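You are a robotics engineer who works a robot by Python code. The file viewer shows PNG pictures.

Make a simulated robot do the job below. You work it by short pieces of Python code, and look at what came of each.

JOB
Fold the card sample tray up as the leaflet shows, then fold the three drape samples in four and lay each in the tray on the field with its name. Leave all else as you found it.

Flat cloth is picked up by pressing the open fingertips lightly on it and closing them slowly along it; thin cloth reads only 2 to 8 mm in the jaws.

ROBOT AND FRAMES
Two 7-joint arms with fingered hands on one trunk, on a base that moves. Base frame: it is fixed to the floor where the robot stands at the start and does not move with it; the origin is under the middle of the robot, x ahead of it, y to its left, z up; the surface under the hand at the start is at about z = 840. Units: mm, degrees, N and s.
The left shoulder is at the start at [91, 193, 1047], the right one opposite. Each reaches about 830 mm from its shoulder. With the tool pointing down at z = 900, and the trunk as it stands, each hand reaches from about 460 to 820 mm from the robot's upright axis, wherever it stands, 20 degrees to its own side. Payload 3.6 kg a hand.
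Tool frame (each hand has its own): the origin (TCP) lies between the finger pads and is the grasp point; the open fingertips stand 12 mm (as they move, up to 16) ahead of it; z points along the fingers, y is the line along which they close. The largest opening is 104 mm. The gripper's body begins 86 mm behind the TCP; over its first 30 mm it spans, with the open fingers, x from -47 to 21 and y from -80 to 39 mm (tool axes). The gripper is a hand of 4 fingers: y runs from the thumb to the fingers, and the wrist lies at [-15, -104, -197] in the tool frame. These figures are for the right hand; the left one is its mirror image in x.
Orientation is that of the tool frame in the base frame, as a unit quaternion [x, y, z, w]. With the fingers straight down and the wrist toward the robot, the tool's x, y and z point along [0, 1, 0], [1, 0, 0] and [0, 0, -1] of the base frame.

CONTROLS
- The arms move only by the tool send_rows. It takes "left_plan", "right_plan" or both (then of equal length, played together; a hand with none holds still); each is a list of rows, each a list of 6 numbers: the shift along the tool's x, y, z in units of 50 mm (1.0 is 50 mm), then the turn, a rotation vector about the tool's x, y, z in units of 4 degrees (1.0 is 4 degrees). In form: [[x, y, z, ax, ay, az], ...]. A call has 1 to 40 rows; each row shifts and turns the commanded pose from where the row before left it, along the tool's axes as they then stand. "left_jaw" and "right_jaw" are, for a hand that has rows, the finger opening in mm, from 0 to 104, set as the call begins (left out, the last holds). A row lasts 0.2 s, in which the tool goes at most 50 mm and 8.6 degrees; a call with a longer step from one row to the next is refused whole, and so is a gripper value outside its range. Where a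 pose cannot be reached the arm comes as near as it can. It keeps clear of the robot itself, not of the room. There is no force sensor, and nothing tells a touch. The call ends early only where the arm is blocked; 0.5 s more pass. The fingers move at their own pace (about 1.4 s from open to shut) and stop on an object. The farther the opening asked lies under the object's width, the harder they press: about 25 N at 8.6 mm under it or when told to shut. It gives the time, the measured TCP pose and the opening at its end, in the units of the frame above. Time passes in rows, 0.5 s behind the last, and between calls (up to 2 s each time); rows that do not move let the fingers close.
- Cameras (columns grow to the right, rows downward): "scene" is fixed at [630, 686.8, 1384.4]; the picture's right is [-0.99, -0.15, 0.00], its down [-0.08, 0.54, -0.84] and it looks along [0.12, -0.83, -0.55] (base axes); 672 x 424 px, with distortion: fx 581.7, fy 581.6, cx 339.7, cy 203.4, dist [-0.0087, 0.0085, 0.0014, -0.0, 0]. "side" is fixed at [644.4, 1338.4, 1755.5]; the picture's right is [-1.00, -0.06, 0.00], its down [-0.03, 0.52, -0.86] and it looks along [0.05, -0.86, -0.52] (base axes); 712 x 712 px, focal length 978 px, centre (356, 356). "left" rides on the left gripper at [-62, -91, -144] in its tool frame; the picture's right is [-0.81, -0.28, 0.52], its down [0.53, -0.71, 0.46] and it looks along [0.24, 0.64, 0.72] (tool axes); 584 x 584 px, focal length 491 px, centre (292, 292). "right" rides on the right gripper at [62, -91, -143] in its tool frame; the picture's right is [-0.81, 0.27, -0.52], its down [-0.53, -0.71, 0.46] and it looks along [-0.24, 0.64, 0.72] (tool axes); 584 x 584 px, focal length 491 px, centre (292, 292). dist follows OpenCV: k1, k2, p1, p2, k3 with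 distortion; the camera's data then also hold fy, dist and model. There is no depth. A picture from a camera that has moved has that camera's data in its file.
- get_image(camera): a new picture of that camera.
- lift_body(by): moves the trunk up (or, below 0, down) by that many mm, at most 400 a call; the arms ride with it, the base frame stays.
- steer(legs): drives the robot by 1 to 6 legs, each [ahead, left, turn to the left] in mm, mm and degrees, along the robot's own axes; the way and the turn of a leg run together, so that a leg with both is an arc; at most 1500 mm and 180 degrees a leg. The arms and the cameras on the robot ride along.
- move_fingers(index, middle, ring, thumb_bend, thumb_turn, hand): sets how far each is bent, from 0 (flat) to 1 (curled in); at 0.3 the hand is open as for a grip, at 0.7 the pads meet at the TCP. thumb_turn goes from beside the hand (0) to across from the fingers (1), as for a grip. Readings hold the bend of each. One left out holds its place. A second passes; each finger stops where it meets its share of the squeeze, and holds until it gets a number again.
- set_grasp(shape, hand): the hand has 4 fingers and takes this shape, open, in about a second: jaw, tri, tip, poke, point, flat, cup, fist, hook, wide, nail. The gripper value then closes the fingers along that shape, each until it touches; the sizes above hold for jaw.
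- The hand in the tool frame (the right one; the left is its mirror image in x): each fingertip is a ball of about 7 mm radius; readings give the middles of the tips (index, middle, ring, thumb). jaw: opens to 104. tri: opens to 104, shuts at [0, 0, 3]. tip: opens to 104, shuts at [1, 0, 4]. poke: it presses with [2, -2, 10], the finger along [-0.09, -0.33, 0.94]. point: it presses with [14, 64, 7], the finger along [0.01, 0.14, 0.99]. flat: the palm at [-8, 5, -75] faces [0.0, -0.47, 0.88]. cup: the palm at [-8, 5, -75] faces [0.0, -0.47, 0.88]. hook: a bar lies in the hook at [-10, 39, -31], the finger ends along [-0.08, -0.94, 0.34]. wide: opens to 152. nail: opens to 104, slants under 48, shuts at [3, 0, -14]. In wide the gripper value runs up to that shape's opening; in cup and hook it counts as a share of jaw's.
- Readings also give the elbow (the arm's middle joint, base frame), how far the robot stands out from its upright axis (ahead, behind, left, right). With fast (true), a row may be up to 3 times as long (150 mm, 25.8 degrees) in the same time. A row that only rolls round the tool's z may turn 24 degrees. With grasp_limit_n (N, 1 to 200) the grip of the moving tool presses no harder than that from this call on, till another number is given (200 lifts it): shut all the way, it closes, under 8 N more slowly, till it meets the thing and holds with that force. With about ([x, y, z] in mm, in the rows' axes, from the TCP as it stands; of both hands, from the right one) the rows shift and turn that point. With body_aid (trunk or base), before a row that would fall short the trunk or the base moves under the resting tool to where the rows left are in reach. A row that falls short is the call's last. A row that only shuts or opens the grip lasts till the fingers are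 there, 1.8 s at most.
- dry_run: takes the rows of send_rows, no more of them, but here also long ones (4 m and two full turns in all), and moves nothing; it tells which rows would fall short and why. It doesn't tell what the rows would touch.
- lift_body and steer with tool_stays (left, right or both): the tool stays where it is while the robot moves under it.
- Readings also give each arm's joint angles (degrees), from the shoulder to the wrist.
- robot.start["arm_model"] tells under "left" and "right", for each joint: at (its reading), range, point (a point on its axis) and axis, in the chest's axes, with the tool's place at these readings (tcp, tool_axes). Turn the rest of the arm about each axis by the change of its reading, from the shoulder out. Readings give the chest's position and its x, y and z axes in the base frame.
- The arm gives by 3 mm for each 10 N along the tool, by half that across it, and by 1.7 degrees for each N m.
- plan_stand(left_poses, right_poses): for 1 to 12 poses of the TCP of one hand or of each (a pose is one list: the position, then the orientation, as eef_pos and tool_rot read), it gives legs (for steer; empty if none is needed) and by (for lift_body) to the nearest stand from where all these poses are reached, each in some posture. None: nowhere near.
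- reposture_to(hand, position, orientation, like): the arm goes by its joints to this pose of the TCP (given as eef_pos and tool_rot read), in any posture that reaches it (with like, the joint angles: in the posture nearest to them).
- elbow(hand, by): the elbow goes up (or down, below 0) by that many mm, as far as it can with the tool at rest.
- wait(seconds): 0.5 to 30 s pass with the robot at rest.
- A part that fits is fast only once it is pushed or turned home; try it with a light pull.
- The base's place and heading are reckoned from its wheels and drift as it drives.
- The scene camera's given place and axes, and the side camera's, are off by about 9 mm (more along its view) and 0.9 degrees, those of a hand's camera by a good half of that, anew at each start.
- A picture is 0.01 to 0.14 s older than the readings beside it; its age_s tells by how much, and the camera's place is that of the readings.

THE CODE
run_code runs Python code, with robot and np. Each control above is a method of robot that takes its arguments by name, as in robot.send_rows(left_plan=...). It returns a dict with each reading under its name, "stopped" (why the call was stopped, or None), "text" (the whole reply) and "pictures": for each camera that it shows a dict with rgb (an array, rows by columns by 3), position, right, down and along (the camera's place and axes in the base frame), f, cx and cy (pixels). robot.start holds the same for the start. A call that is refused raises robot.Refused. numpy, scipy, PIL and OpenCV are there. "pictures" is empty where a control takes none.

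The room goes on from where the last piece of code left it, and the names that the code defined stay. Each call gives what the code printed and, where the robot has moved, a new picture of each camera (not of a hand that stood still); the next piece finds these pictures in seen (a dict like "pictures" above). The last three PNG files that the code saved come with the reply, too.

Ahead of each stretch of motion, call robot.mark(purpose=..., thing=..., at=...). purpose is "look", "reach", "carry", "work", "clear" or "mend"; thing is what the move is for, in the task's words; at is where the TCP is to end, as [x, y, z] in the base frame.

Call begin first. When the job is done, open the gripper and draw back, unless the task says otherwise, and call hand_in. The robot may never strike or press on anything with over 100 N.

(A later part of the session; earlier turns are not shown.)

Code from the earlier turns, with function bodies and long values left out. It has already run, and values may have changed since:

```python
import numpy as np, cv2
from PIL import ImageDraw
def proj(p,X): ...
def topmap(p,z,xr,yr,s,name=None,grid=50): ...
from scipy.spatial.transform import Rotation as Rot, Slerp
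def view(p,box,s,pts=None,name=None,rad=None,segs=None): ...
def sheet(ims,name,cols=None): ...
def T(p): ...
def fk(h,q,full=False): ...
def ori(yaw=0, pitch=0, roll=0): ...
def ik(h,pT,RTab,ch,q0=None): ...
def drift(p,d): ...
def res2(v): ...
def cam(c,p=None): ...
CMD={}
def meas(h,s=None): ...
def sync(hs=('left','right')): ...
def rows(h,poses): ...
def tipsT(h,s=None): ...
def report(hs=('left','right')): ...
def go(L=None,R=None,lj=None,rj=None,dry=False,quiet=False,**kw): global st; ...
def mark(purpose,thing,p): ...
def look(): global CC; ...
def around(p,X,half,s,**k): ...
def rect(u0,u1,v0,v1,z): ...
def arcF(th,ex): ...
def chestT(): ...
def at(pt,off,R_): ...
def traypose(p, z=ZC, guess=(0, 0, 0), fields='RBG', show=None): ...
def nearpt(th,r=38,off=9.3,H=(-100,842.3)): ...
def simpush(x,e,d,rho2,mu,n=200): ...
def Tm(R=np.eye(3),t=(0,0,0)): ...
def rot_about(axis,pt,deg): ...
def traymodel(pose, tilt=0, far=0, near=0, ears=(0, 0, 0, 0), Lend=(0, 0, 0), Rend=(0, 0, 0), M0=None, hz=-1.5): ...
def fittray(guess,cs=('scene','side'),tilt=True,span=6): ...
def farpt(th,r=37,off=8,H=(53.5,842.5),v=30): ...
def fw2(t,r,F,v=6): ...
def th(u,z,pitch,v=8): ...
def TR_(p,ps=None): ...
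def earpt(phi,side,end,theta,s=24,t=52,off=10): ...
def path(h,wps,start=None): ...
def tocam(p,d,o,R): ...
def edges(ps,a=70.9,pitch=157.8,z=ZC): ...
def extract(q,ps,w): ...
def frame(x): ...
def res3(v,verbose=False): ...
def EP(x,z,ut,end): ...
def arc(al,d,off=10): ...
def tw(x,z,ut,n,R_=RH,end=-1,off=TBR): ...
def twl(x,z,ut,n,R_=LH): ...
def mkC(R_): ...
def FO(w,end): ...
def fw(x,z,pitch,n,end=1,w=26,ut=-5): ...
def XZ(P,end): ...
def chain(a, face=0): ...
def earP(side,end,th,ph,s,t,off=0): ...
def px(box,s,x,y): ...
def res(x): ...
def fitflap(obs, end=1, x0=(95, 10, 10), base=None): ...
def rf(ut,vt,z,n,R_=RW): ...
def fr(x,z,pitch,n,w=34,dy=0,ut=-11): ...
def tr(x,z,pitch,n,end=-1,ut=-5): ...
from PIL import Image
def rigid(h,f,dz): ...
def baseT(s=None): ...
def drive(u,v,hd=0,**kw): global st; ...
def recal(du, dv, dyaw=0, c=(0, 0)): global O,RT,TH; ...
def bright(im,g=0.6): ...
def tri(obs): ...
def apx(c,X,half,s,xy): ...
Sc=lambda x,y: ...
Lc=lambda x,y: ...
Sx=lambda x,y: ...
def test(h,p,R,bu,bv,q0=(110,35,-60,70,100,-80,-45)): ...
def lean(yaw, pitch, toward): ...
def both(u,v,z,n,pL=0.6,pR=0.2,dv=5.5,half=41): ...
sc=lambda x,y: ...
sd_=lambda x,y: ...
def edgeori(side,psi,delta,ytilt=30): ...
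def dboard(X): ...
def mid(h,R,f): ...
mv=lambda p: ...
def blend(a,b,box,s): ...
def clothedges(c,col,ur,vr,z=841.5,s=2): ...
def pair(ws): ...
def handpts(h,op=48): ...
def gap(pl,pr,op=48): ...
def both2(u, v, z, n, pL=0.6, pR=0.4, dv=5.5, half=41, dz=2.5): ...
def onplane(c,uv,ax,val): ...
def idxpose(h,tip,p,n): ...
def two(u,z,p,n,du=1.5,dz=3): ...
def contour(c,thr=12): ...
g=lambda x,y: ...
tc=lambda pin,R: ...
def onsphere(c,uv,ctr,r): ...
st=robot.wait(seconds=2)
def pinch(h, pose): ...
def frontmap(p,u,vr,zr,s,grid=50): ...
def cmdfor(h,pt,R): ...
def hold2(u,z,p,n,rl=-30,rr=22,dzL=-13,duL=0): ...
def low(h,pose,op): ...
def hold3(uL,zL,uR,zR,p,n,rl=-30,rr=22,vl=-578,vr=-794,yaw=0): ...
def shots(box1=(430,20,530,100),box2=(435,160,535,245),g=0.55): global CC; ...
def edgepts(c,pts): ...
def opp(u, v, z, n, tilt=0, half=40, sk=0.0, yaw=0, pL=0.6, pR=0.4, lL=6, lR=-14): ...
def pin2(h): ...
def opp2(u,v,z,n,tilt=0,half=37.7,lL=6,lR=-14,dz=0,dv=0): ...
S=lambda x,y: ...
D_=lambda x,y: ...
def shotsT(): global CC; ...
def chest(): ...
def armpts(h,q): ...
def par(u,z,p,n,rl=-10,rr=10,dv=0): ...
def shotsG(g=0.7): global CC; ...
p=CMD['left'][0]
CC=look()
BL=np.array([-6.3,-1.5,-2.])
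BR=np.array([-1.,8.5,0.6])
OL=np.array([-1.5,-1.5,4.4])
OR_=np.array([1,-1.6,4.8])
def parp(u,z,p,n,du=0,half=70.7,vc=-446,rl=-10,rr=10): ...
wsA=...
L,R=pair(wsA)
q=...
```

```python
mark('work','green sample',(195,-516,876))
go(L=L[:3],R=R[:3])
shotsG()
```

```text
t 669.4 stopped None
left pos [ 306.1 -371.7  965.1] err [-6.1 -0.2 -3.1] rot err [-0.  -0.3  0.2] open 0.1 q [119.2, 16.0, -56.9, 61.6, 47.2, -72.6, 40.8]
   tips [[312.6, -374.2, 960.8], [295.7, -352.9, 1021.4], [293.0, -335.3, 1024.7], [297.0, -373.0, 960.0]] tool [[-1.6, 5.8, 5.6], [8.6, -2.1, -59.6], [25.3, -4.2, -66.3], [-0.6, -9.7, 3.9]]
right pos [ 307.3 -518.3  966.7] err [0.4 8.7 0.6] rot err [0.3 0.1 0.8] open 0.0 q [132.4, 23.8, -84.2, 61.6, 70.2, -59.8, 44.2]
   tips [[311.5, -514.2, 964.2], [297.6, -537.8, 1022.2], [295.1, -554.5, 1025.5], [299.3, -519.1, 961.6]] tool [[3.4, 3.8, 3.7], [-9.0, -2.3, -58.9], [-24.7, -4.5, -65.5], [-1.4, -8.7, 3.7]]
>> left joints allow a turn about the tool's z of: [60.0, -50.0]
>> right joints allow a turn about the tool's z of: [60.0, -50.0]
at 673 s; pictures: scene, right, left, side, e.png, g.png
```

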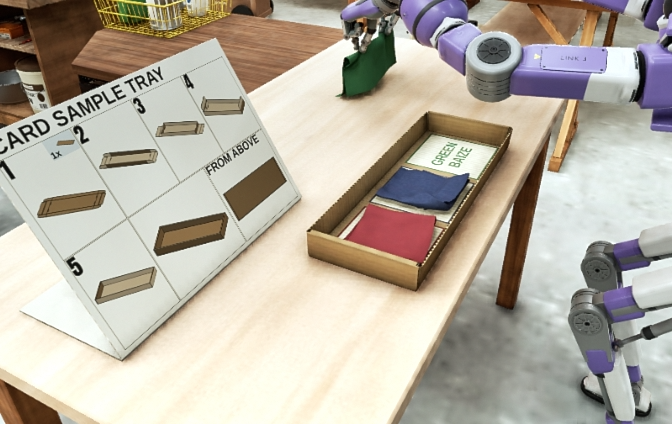

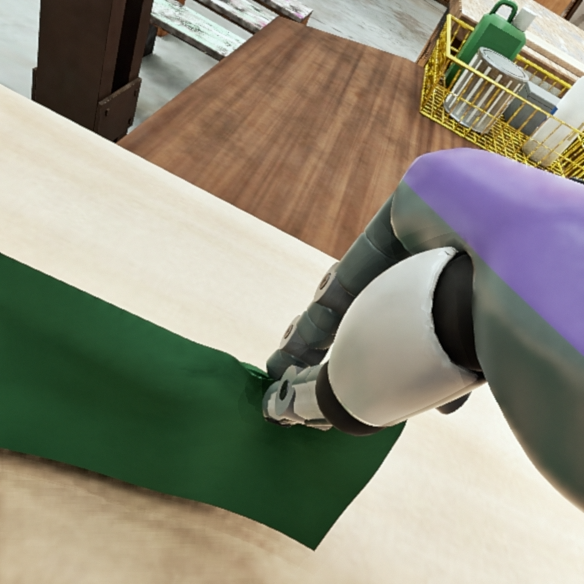

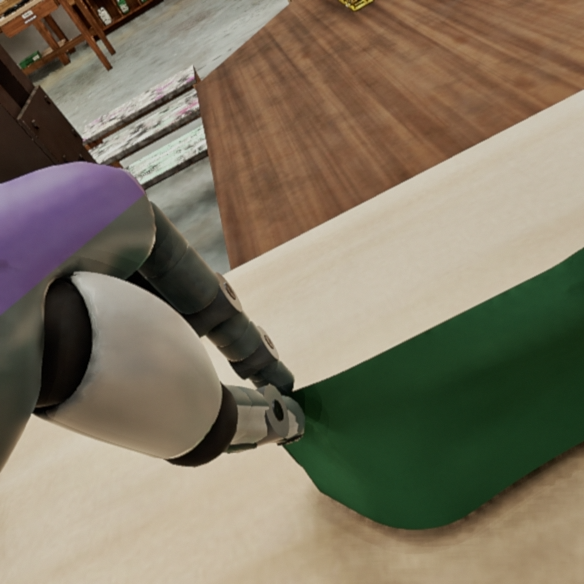

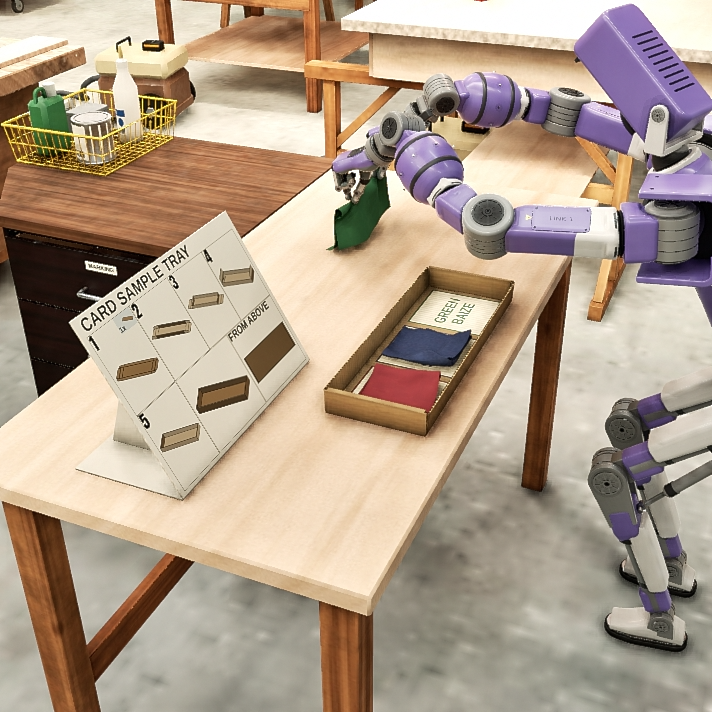

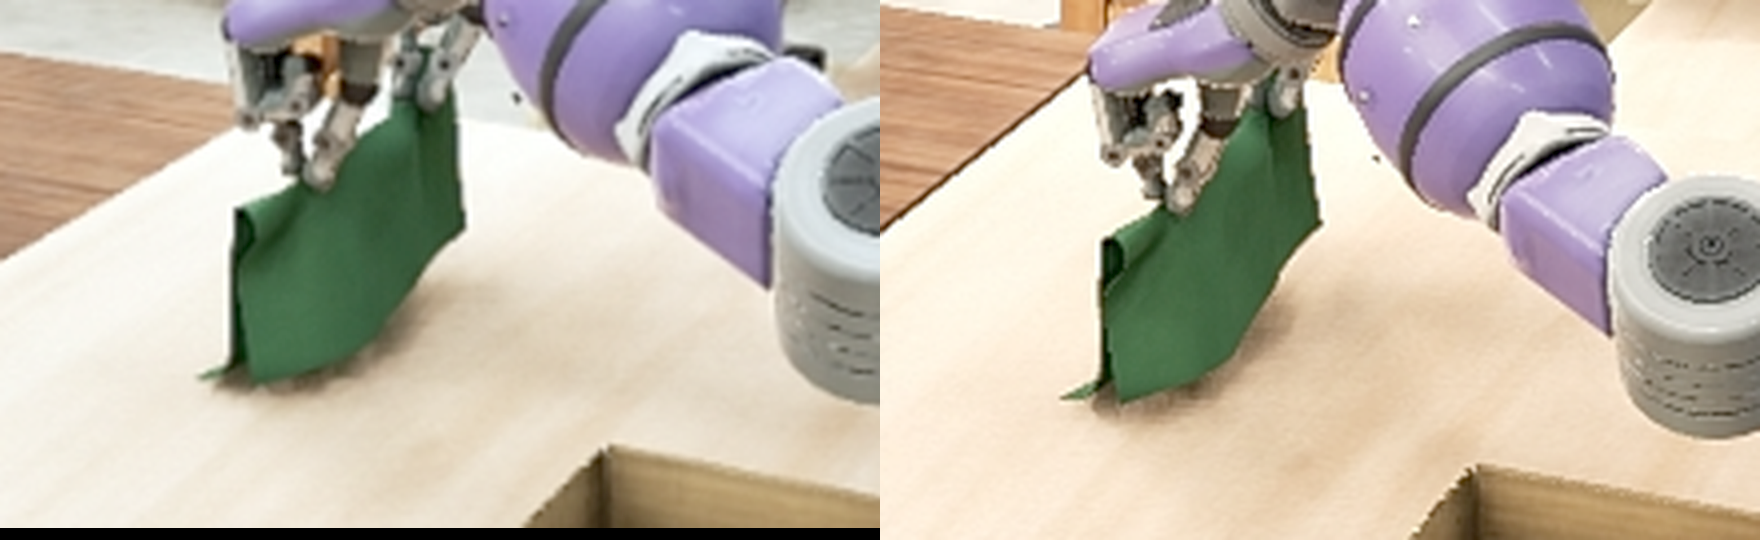

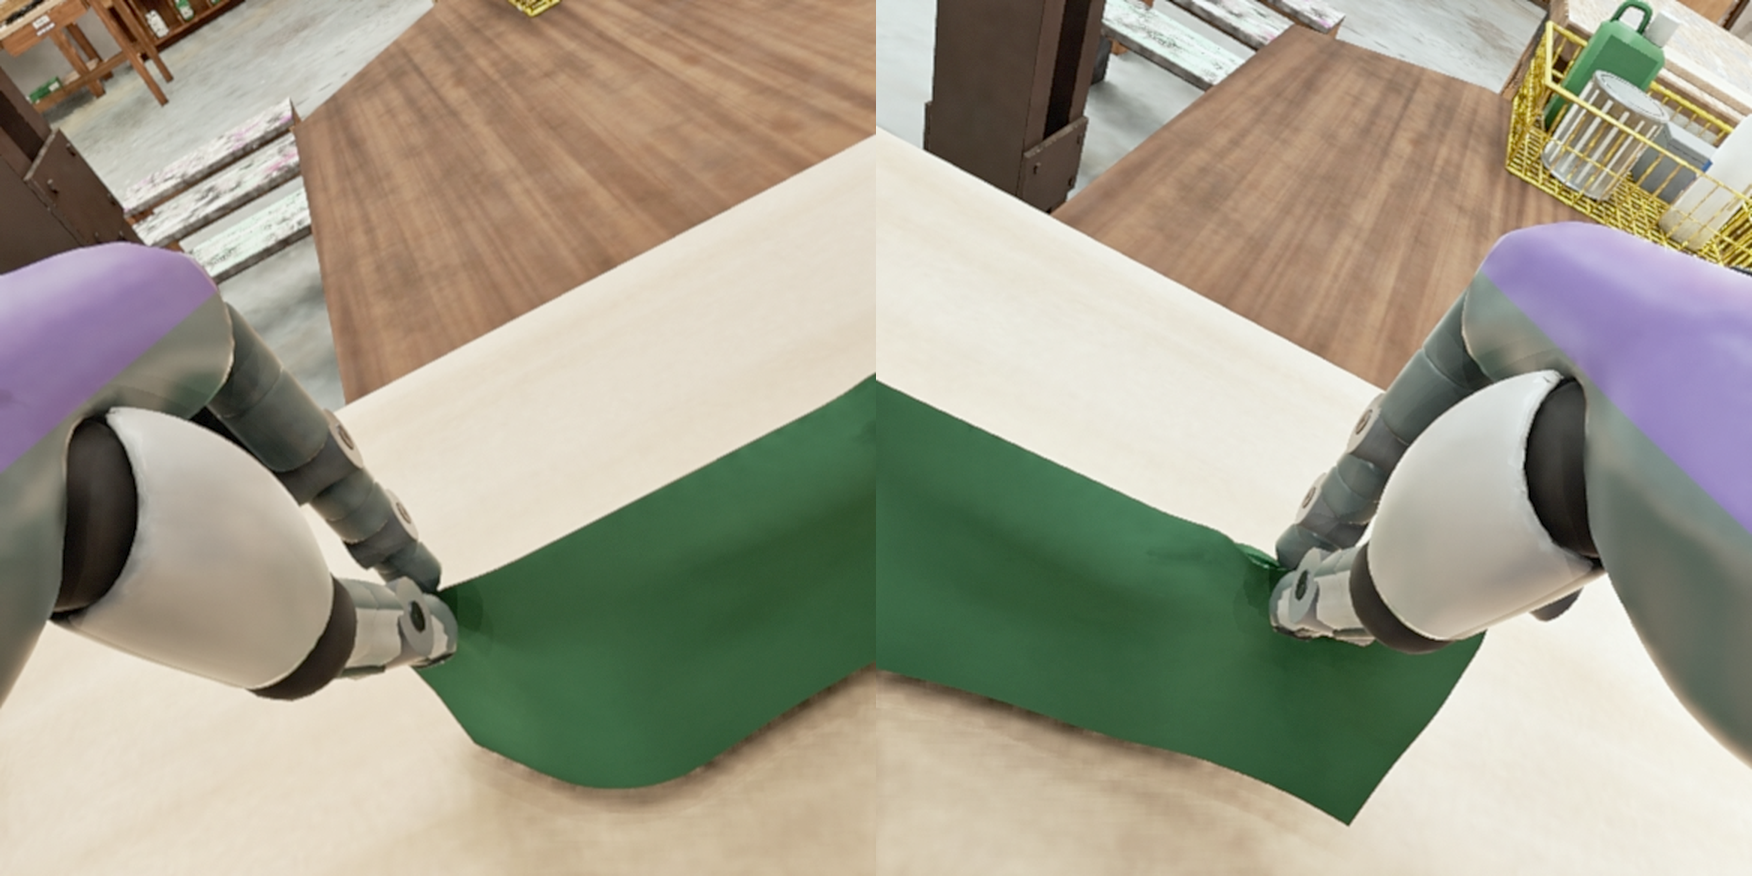

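```python
BL=np.array([-6.1,-0.5,-2.8]); BR=np.array([0,8.5,0.6])
L,R=pair([parp(290,980,-8,2),parp(255,986,-6,3)])
go(L=L,R=R)
CC=look()
sheet([bright(view(CC['scene'],(330,10,440,110),8),0.7),bright(view(CC['side'],(320,155,430,260),8),0.7)],'e.png')
sheet([bright(Image.fromarray(CC[k]['rgb']).resize((876,876),Image.LANCZOS),0.7) for k in('left','right')],'g.png')
print(T(st['left_elbow']),T(st['right_elbow']))
```

```text
t 678.1 stopped None
left pos [ 255.1 -374.4  990.5] err [-7.1 -1.8 -2.5] rot err [ 0.1 -0.7  0.3] open 0.1 q [118.8, 20.7, -55.0, 76.5, 48.5, -83.1, 47.4]
   tips [[262.6, -377.5, 987.1], [246.2, -355.7, 1047.1], [243.6, -338.1, 1050.6], [247.7, -375.1, 985.9]] tool [[-2.4, 7.0, 4.7], [8.6, -2.1, -59.6], [25.3, -4.2, -66.3], [0.0, -7.9, 3.8]]
right pos [ 255.2 -518.5  989.9] err [-0.9  8.6 -0.2] rot err [ 0.2 -0.3  0.6] open 0.0 q [134.7, 30.7, -82.8, 77.3, 69.5, -67.1, 52.2]
   tips [[259.3, -514.4, 987.3], [247.0, -537.9, 1045.7], [244.6, -554.5, 1049.1], [247.0, -519.3, 985.1]] tool [[3.4, 3.8, 3.7], [-9.0, -2.3, -58.9], [-24.7, -4.5, -65.5], [-1.4, -8.7, 3.7]]
>> left joints allow a turn about the tool's z of: [80.0, -70.0]
>> right joints allow a turn about the tool's z of: [80.0, -80.0]
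[ -57.96157107 -148.8830743  1032.6       ] [ -77.67367233 -757.16297127 1098.1       ]
at 681 s; pictures: scene, right, left, side, e.png, g.png
```

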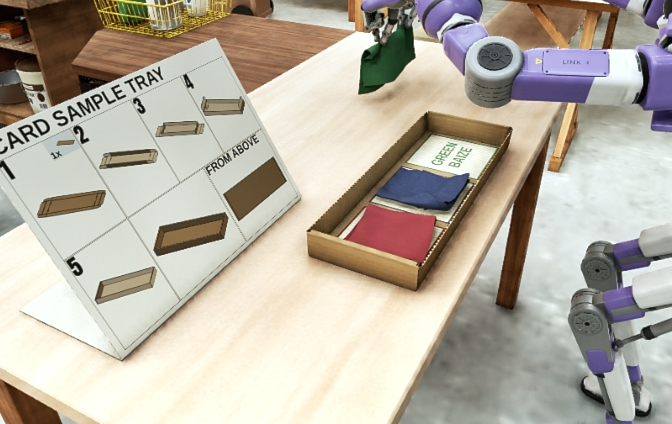

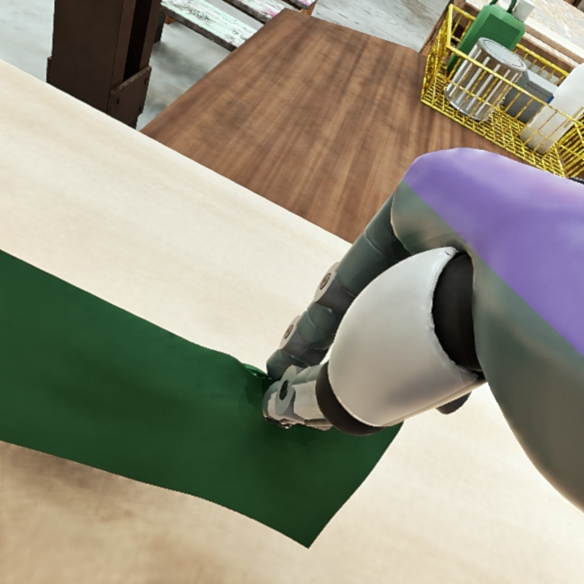

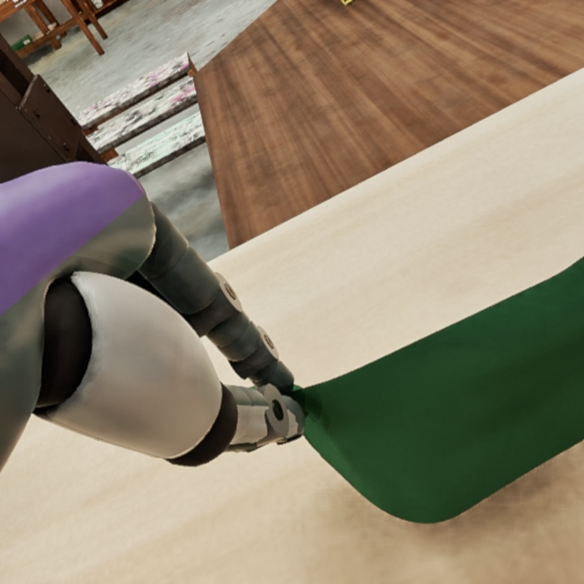

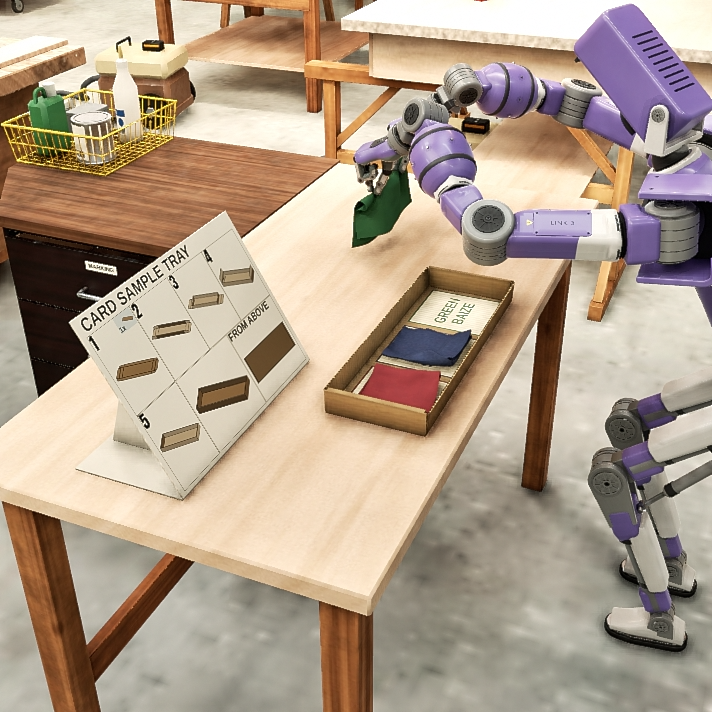

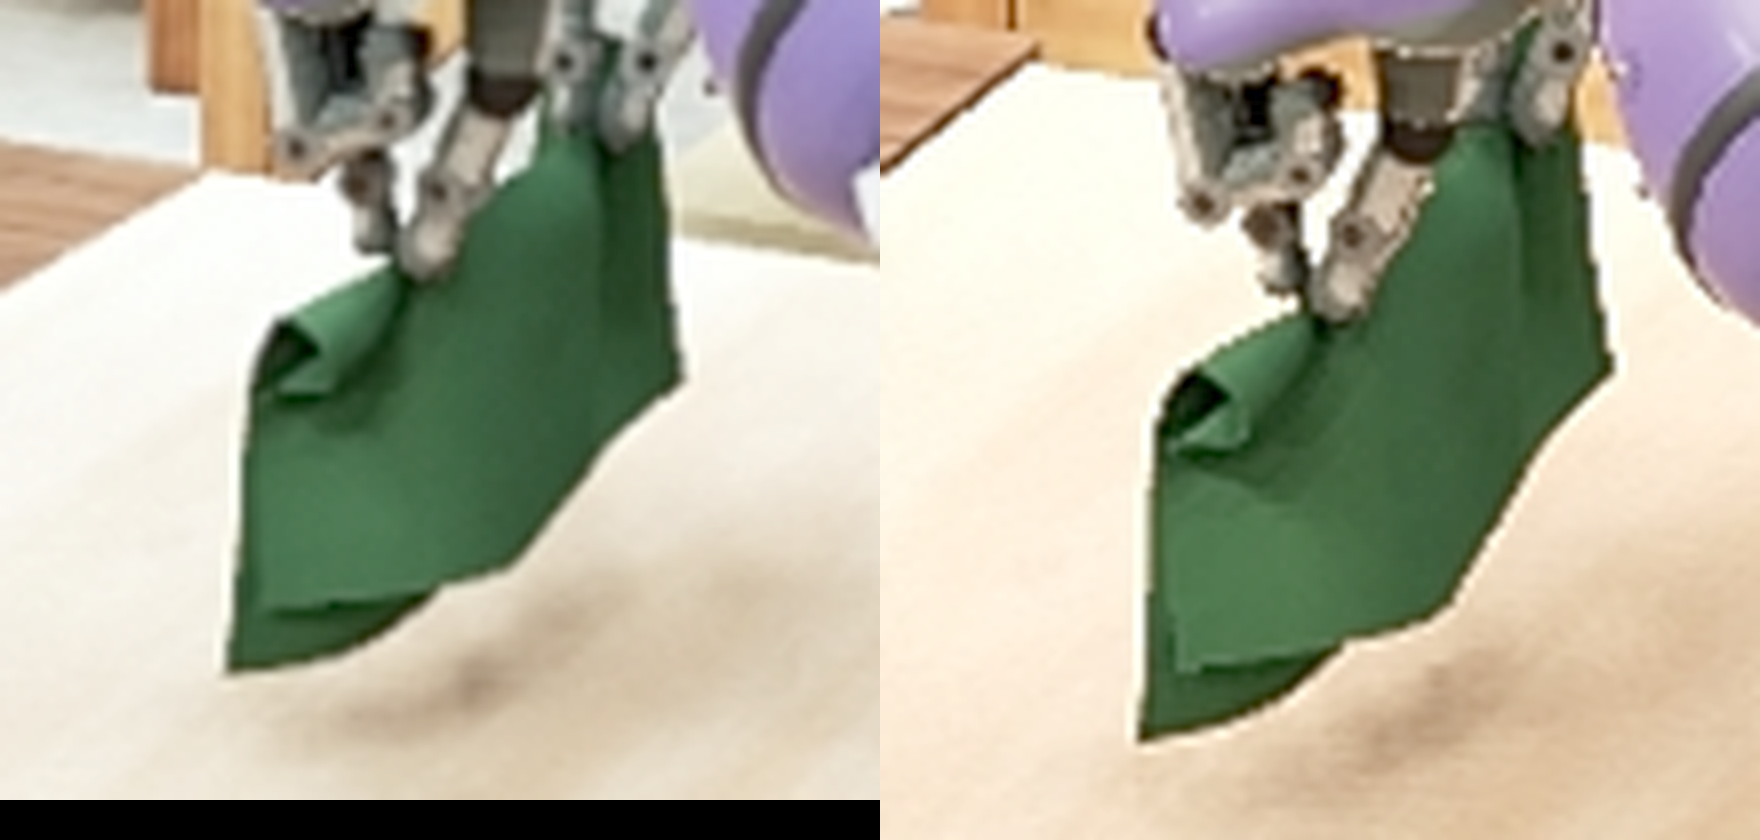

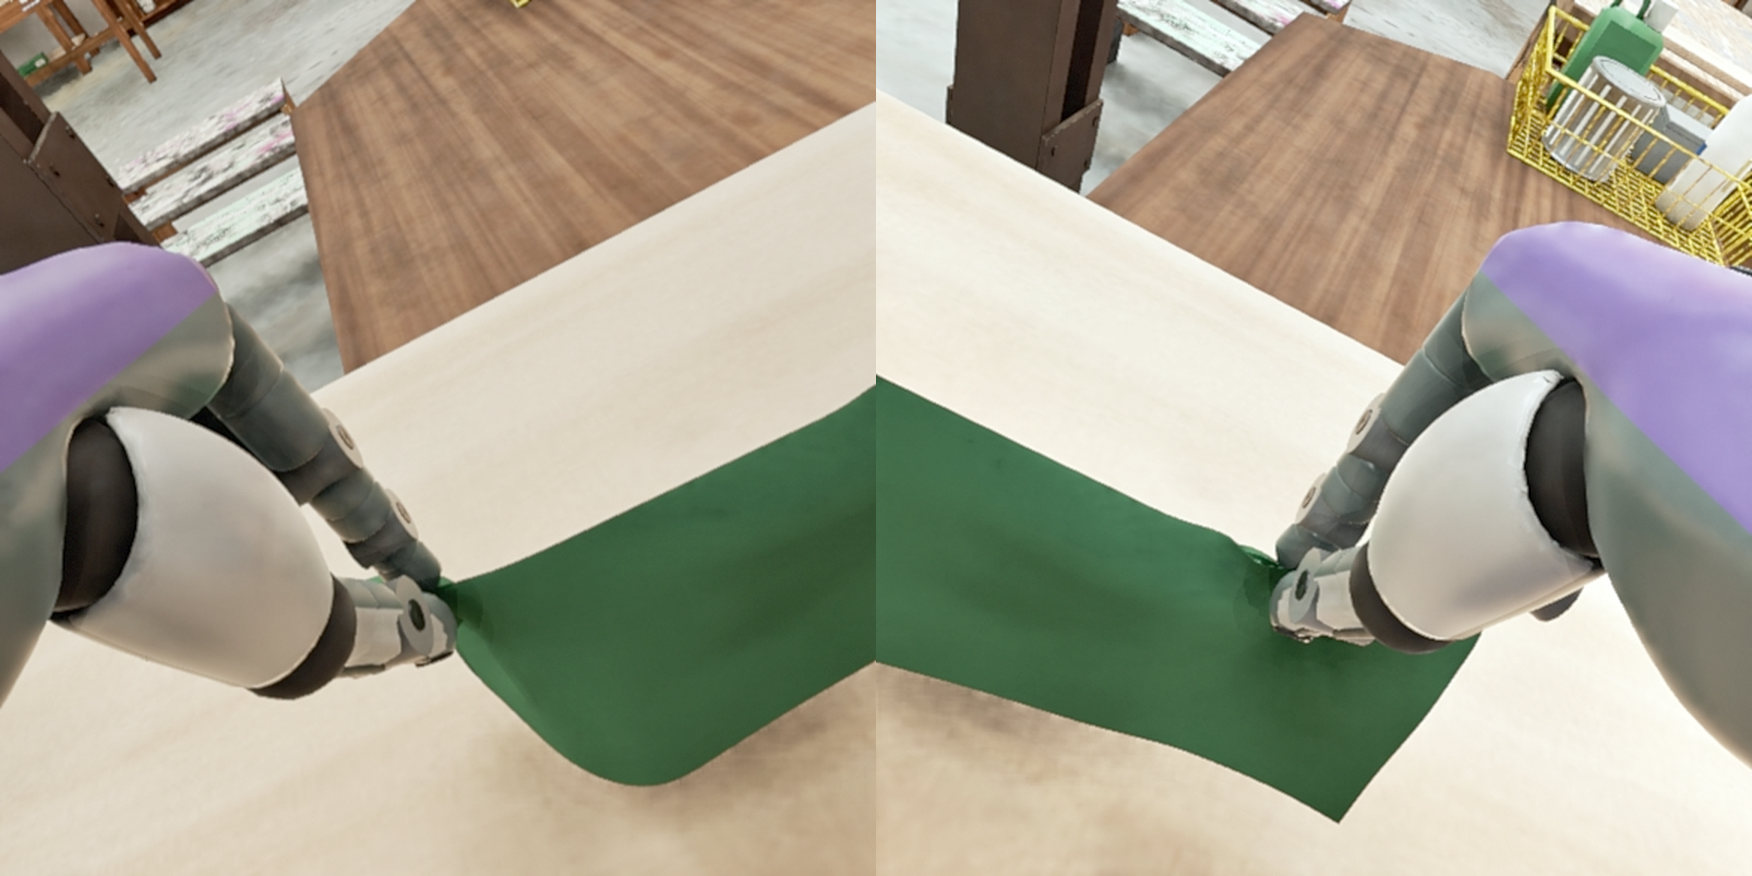

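```python
def minnorm(h,q,poses,ch=None):
    c,cr=ch or chest(); q=np.array(q,float); out=[]
    for p,R in poses:
        pt=cr.T@(np.array(p)-c); Rt=cr.T@R
        for it in range(3):
            a,b=fk(h,q); e=np.r_[(pt-a)/1000,Rot.from_matrix(Rt@b.T).as_rotvec()]
            J=np.zeros((6,7))
            for i in range(7):
                d=q.copy(); d[i]+=0.1; a2,b2=fk(h,d); J[:,i]=np.r_[(a2-a)/1000,Rot.from_matrix(b2@b.T).as_rotvec()]/0.1
            q=q+np.linalg.pinv(J)@e
        out.append(q.copy())
    return out
# check on the moves just made
s0=(np.array([151.2,-356.3,953.8]),ori(0,-5,-10))
PP=path('left',[((319.4,-365.4,865),ori(0,0,-10),12),((306,-371.7,965),ori(0,-8,-10),8),((255,-374.4,990.5),ori(0,-6.5,-10),5)],start=s0)
Q=minnorm('left',[110.5,34.4,-54.3,108.4,50.2,-92,62.3],PP); print(Q[11].round(0),Q[19].round(0),Q[-1].round(0))
for uend,pe in ((150,-22),(120,-22),(120,-30),(150,-30)):
    ws=[parp(uend+128,968,-8,2),parp(uend+100,945,-12,2),parp(uend+65,918,pe*0.65,3),parp(uend+28,892,pe*0.85,3),parp(uend,875,pe,3)]
    for h,k in (('left',0),('right',1)):
        PP=path(h,[w[k] for w in ws]); Q=minnorm(h,st[h+'_joint angles'],PP); P,_=armpts(h,Q[-1]); print(uend,pe,h,Q[-1].round(0),'elbow',P[3])
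```

```text
[115.  10. -58.  44.  51. -66.  33.] [120.  16. -58.  61.  48. -72.  41.] [120.  21. -57.  76.  50. -82.  48.]
150 -22 left [ 96.  37. -61. 119.  21. -79.  71.] elbow [-119.  -69.  933.]
150 -22 right [120.  50. -90. 122.  27. -66.  88.] elbow [-136. -841. 1028.]
120 -22 left [ 95.  39. -62. 125.  21. -83.  73.] elbow [-125.  -61.  932.]
120 -22 right [120.  52. -90. 129.  26. -70.  90.] elbow [-144. -849. 1029.]
120 -30 left [ 92.  40. -64. 129.   9. -80.  76.] elbow [-137.  -55.  919.]
120 -30 right [116.  53. -92. 132.  12. -71.  95.] elbow [-150. -853. 1013.]
150 -30 left [ 92.  38. -63. 122.  10. -76.  74.] elbow [-131.  -63.  920.]
150 -30 right [115.  51. -90. 125.  13. -66.  93.] elbow [-142. -845. 1012.]
at 681 s; pictures: none, as the robot has not moved
```

```python
mark('work','green sample',(120,-516,875))
st=robot.elbow(hand='left',by=60); print(st['text'][:200]); report(('left',)); print(T(st['left_elbow']))
def parq(u,z,p,n,du=0,dz=0):
    a,b=parp(u,z,p,n,du=du); return (a[0]+[0,0,dz],a[1],n),b
ws=[parq(244,966,-10,2,-2,4),parq(220,944,-14,2,-6,7),parq(186,918,-20,3,-10,7),parq(150,893,-26,3,-13,6),parq(124,876,-30,4,-14,4)]
L,R=pair(ws)
Q=minnorm('left',st['left_joint angles'],path('left',L)); print([armpts('left',q)[0][3].tolist() for q in Q[::3]+[Q[-1]]])
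print(low('left',L[-1][:2],0),low('right',R[-1][:2],0),low('right',R[-1][:2],30))
r=go(L=L,R=R,dry=True)
if 'every row' in r['text'] and armpts('left',Q[-1])[0][3][2]>970:
    go(L=L,R=R)
    CC=look()
    sheet([bright(view(CC['scene'],(350,30,480,130),6.5),0.7),bright(view(CC['side'],(340,175,480,285),6),0.7)],'e.png')
    sheet([bright(Image.fromarray(CC[k]['rgb']).resize((876,876),Image.LANCZOS),0.7) for k in('left','right')],'g.png')
    print(T(st['left_elbow']))
```

```text
t: 683.7
left_eef_pos: [733.7, -617.6, 990.7]
left_tool_rot: [0.816, 0.568, -0.038, 0.097]
left_opening: 0.1
left_shape: tip
left_bend: [0.67, 1.0, 1.0, 0.7, 1.0]
left_fingertips: [[-2.4, 7.0, 4.7], [
t 683.7 stopped None
left pos [ 254.  -374.5  990.7] err [-8.2 -1.9 -2.3] rot err [ 0.  -0.6  0.3] open 0.1 q [132.9, 26.2, -80.0, 76.8, 64.7, -70.3, 56.2]
   tips [[261.4, -377.6, 987.3], [245.2, -355.7, 1047.3], [242.6, -338.1, 1050.7], [246.5, -375.2, 986.1]] tool [[-2.4, 7.0, 4.7], [8.6, -2.1, -59.6], [25.3, -4.2, -66.3], [0.0, -7.9, 3.8]]
[ -67.47036387 -124.88905714 1096.6       ]
[[-68.0, -121.0, 1091.0], [-83.0, -86.0, 1072.0], [-97.0, -61.0, 1052.0], [-110.0, -46.0, 1029.0], [-116.0, -40.0, 1015.0], [-117.0, -39.0, 1011.0]]
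(871.0, array([-0., -7.,  3., 10.])) (864.1, array([ 0., -7.,  3., 10.])) (856.6, array([  0., -22.,   3.,  10.]))
left rows 14 max step [17.1  2. ]
right rows 14 max step [16.3  2. ]
every row is in reach
left fingertips at the last pose, as now bent (base frame): [[612.0, -575.0, 883.0], [582.0, -542.0, 931.0], [585.0, -524.0, 934.0], [600.0, -569.0, 876.0]]
right fingertips at the last pose, as now bent (base frame): [[573.0, -710.0, 880.0], [532.0, -720.0, 929.0], [523.0, -734.0, 932.0], [561.0, -710.0, 873.0]]
t 688.1 stopped None
left pos [ 117.  -374.1  882.9] err [-5.3 -1.6 -4.2] rot err [ 0.1 -0.5  0.2] open 0.1 q [116.2, 44.3, -91.2, 131.0, 11.9, -79.0, 96.3]
   tips [[125.2, -377.3, 882.8], [86.2, -355.5, 931.2], [82.4, -337.9, 933.3], [112.1, -374.8, 875.7]] tool [[-2.4, 7.0, 4.7], [8.6, -2.1, -59.6], [25.3, -4.2, -66.3], [0.0, -7.9, 3.8]]
right pos [ 129.8 -519.2  882.7] err [-0.3  7.9  2.6] rot err [ 0.4 -0.1  0.7] open 0.0 q [117.6, 51.4, -92.1, 129.6, 13.6, -69.4, 94.7]
   tips [[134.5, -515.1, 882.0], [99.8, -539.0, 930.3], [96.2, -555.7, 932.3], [124.2, -519.9, 875.0]] tool [[3.4, 3.8, 3.7], [-9.0, -2.3, -58.9], [-24.7, -4.5, -65.5], [-1.4, -8.7, 3.7]]
>> left joints allow a turn about the tool's z of: [80.0, -80.0]
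>> right joints allow a turn about the tool's z of: [90.0, -70.0]
[-116.47817519  -39.09538353 1009.4       ]
at 691 s; pictures: scene, right, left, side, e.png, g.png
```

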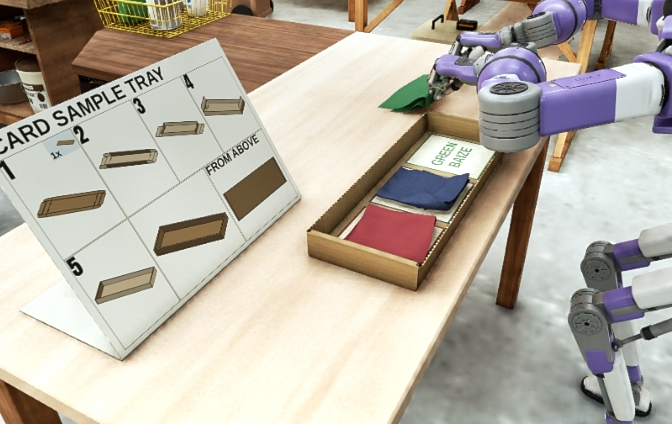

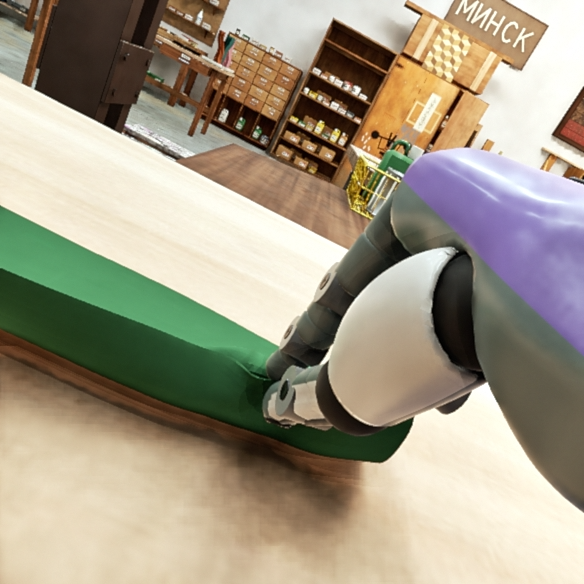

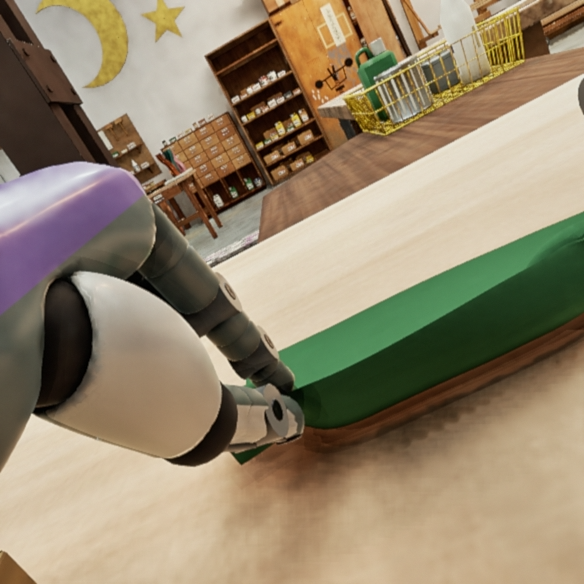

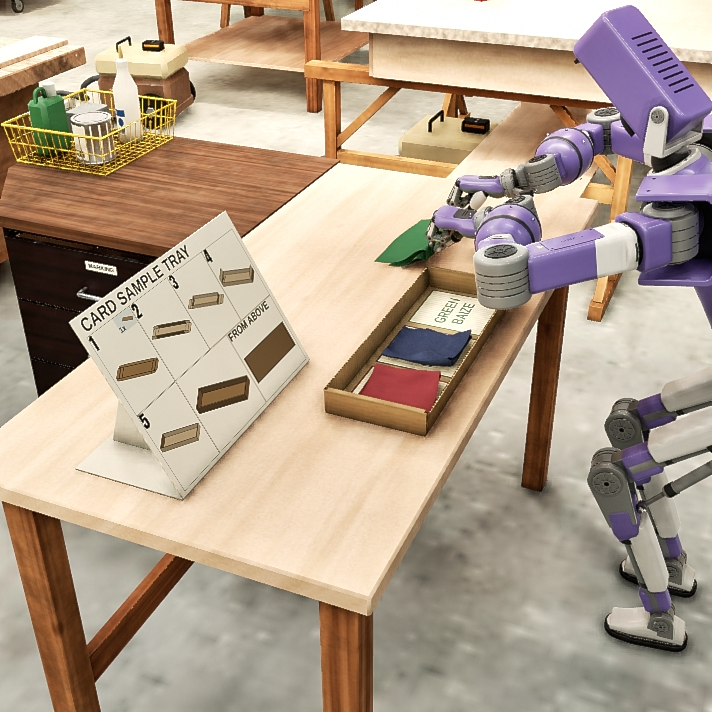

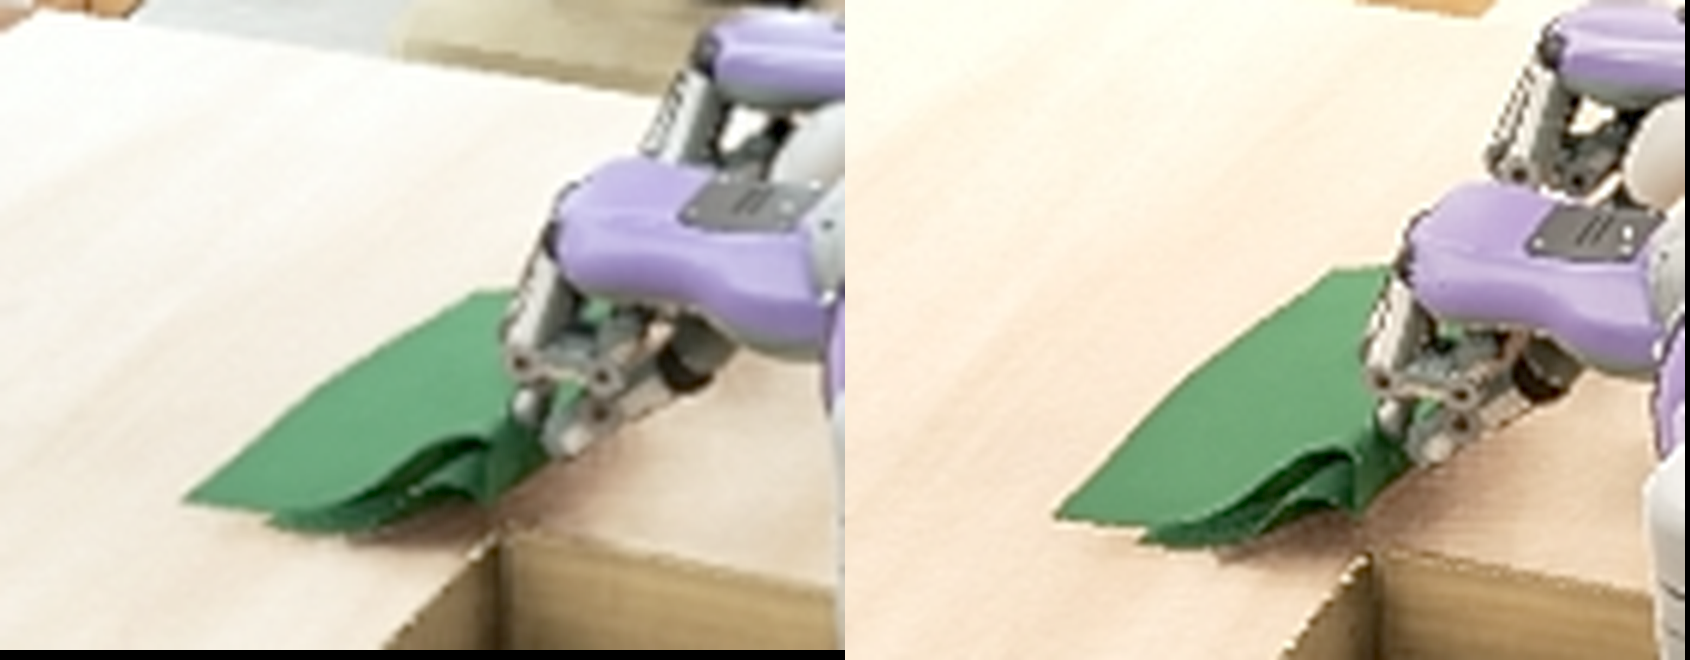

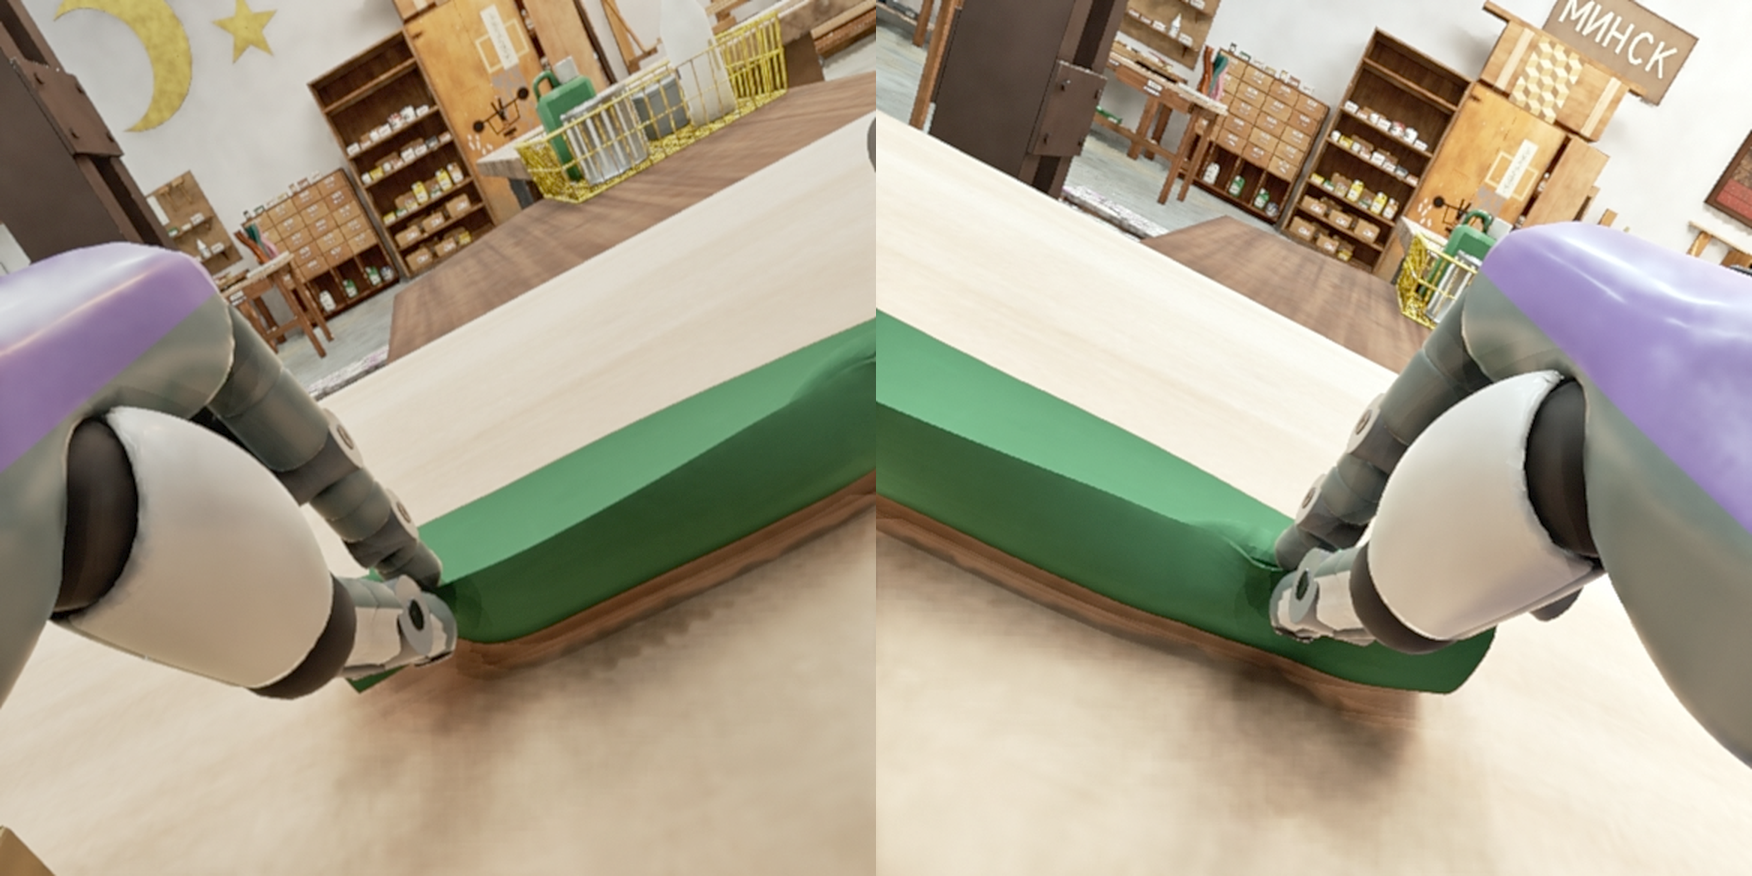

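```python
sheet([bright(view(CC['scene'],(372,80,447,122),12),0.7),bright(view(CC['side'],(368,232,448,275),11.5),0.7)],'e.png',1)
def sidemap(p,v,ur,zr,s,grid=20):
    zs=np.arange(zr[1],zr[0],-1/s); us=np.arange(ur[1],ur[0],-1/s)
    Z,U=np.meshgrid(zs,us,indexing='ij')
    uv=proj(p,np.stack([U,np.full_like(Z,v),Z],-1)).astype(np.float32)
    I=bright(Image.fromarray(cv2.remap(p['rgb'],uv[...,0],uv[...,1],cv2.INTER_CUBIC)),0.7); D=ImageDraw.Draw(I,'RGBA')
    for z in range(int(np.ceil(zr[0]/grid)*grid),int(zr[1])+1,grid):
        r=(zr[1]-z)*s; D.line([(0,r),(I.width,r)],fill=(0,255,255,70)); D.text((2,r),str(z),fill=(255,0,255,255))
    for y in range(int(np.ceil(ur[0]/grid)*grid),int(ur[1])+1,grid):
        c=(ur[1]-y)*s; D.line([(c,0),(c,I.height)],fill=(0,255,255,70)); D.text((c+2,2),str(y),fill=(255,0,255,255))
    return I
sheet([sidemap(CC[k],-332,(90,260),(820,900),5) for k in('scene','side')],'g.png',1)
sheet([bright(topmap(CC[k],843,(80,280),(-600,-290),2.4),0.7) for k in ('left','right','scene','side')],'h.png',2)
print(tri([(CC['scene'],(350+492/6.5-.5,30+505/6.5-.5)),(CC['side'],(340+(1358-845)/6-.5,175+513/6-.5)),(CC['left'],(240,463))]))
```

```text
(array([ 124.6, -349.8,  858.5]), [0.1, 0.9, 5.4])
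at 691 s; pictures: e.png, g.png, h.png
```

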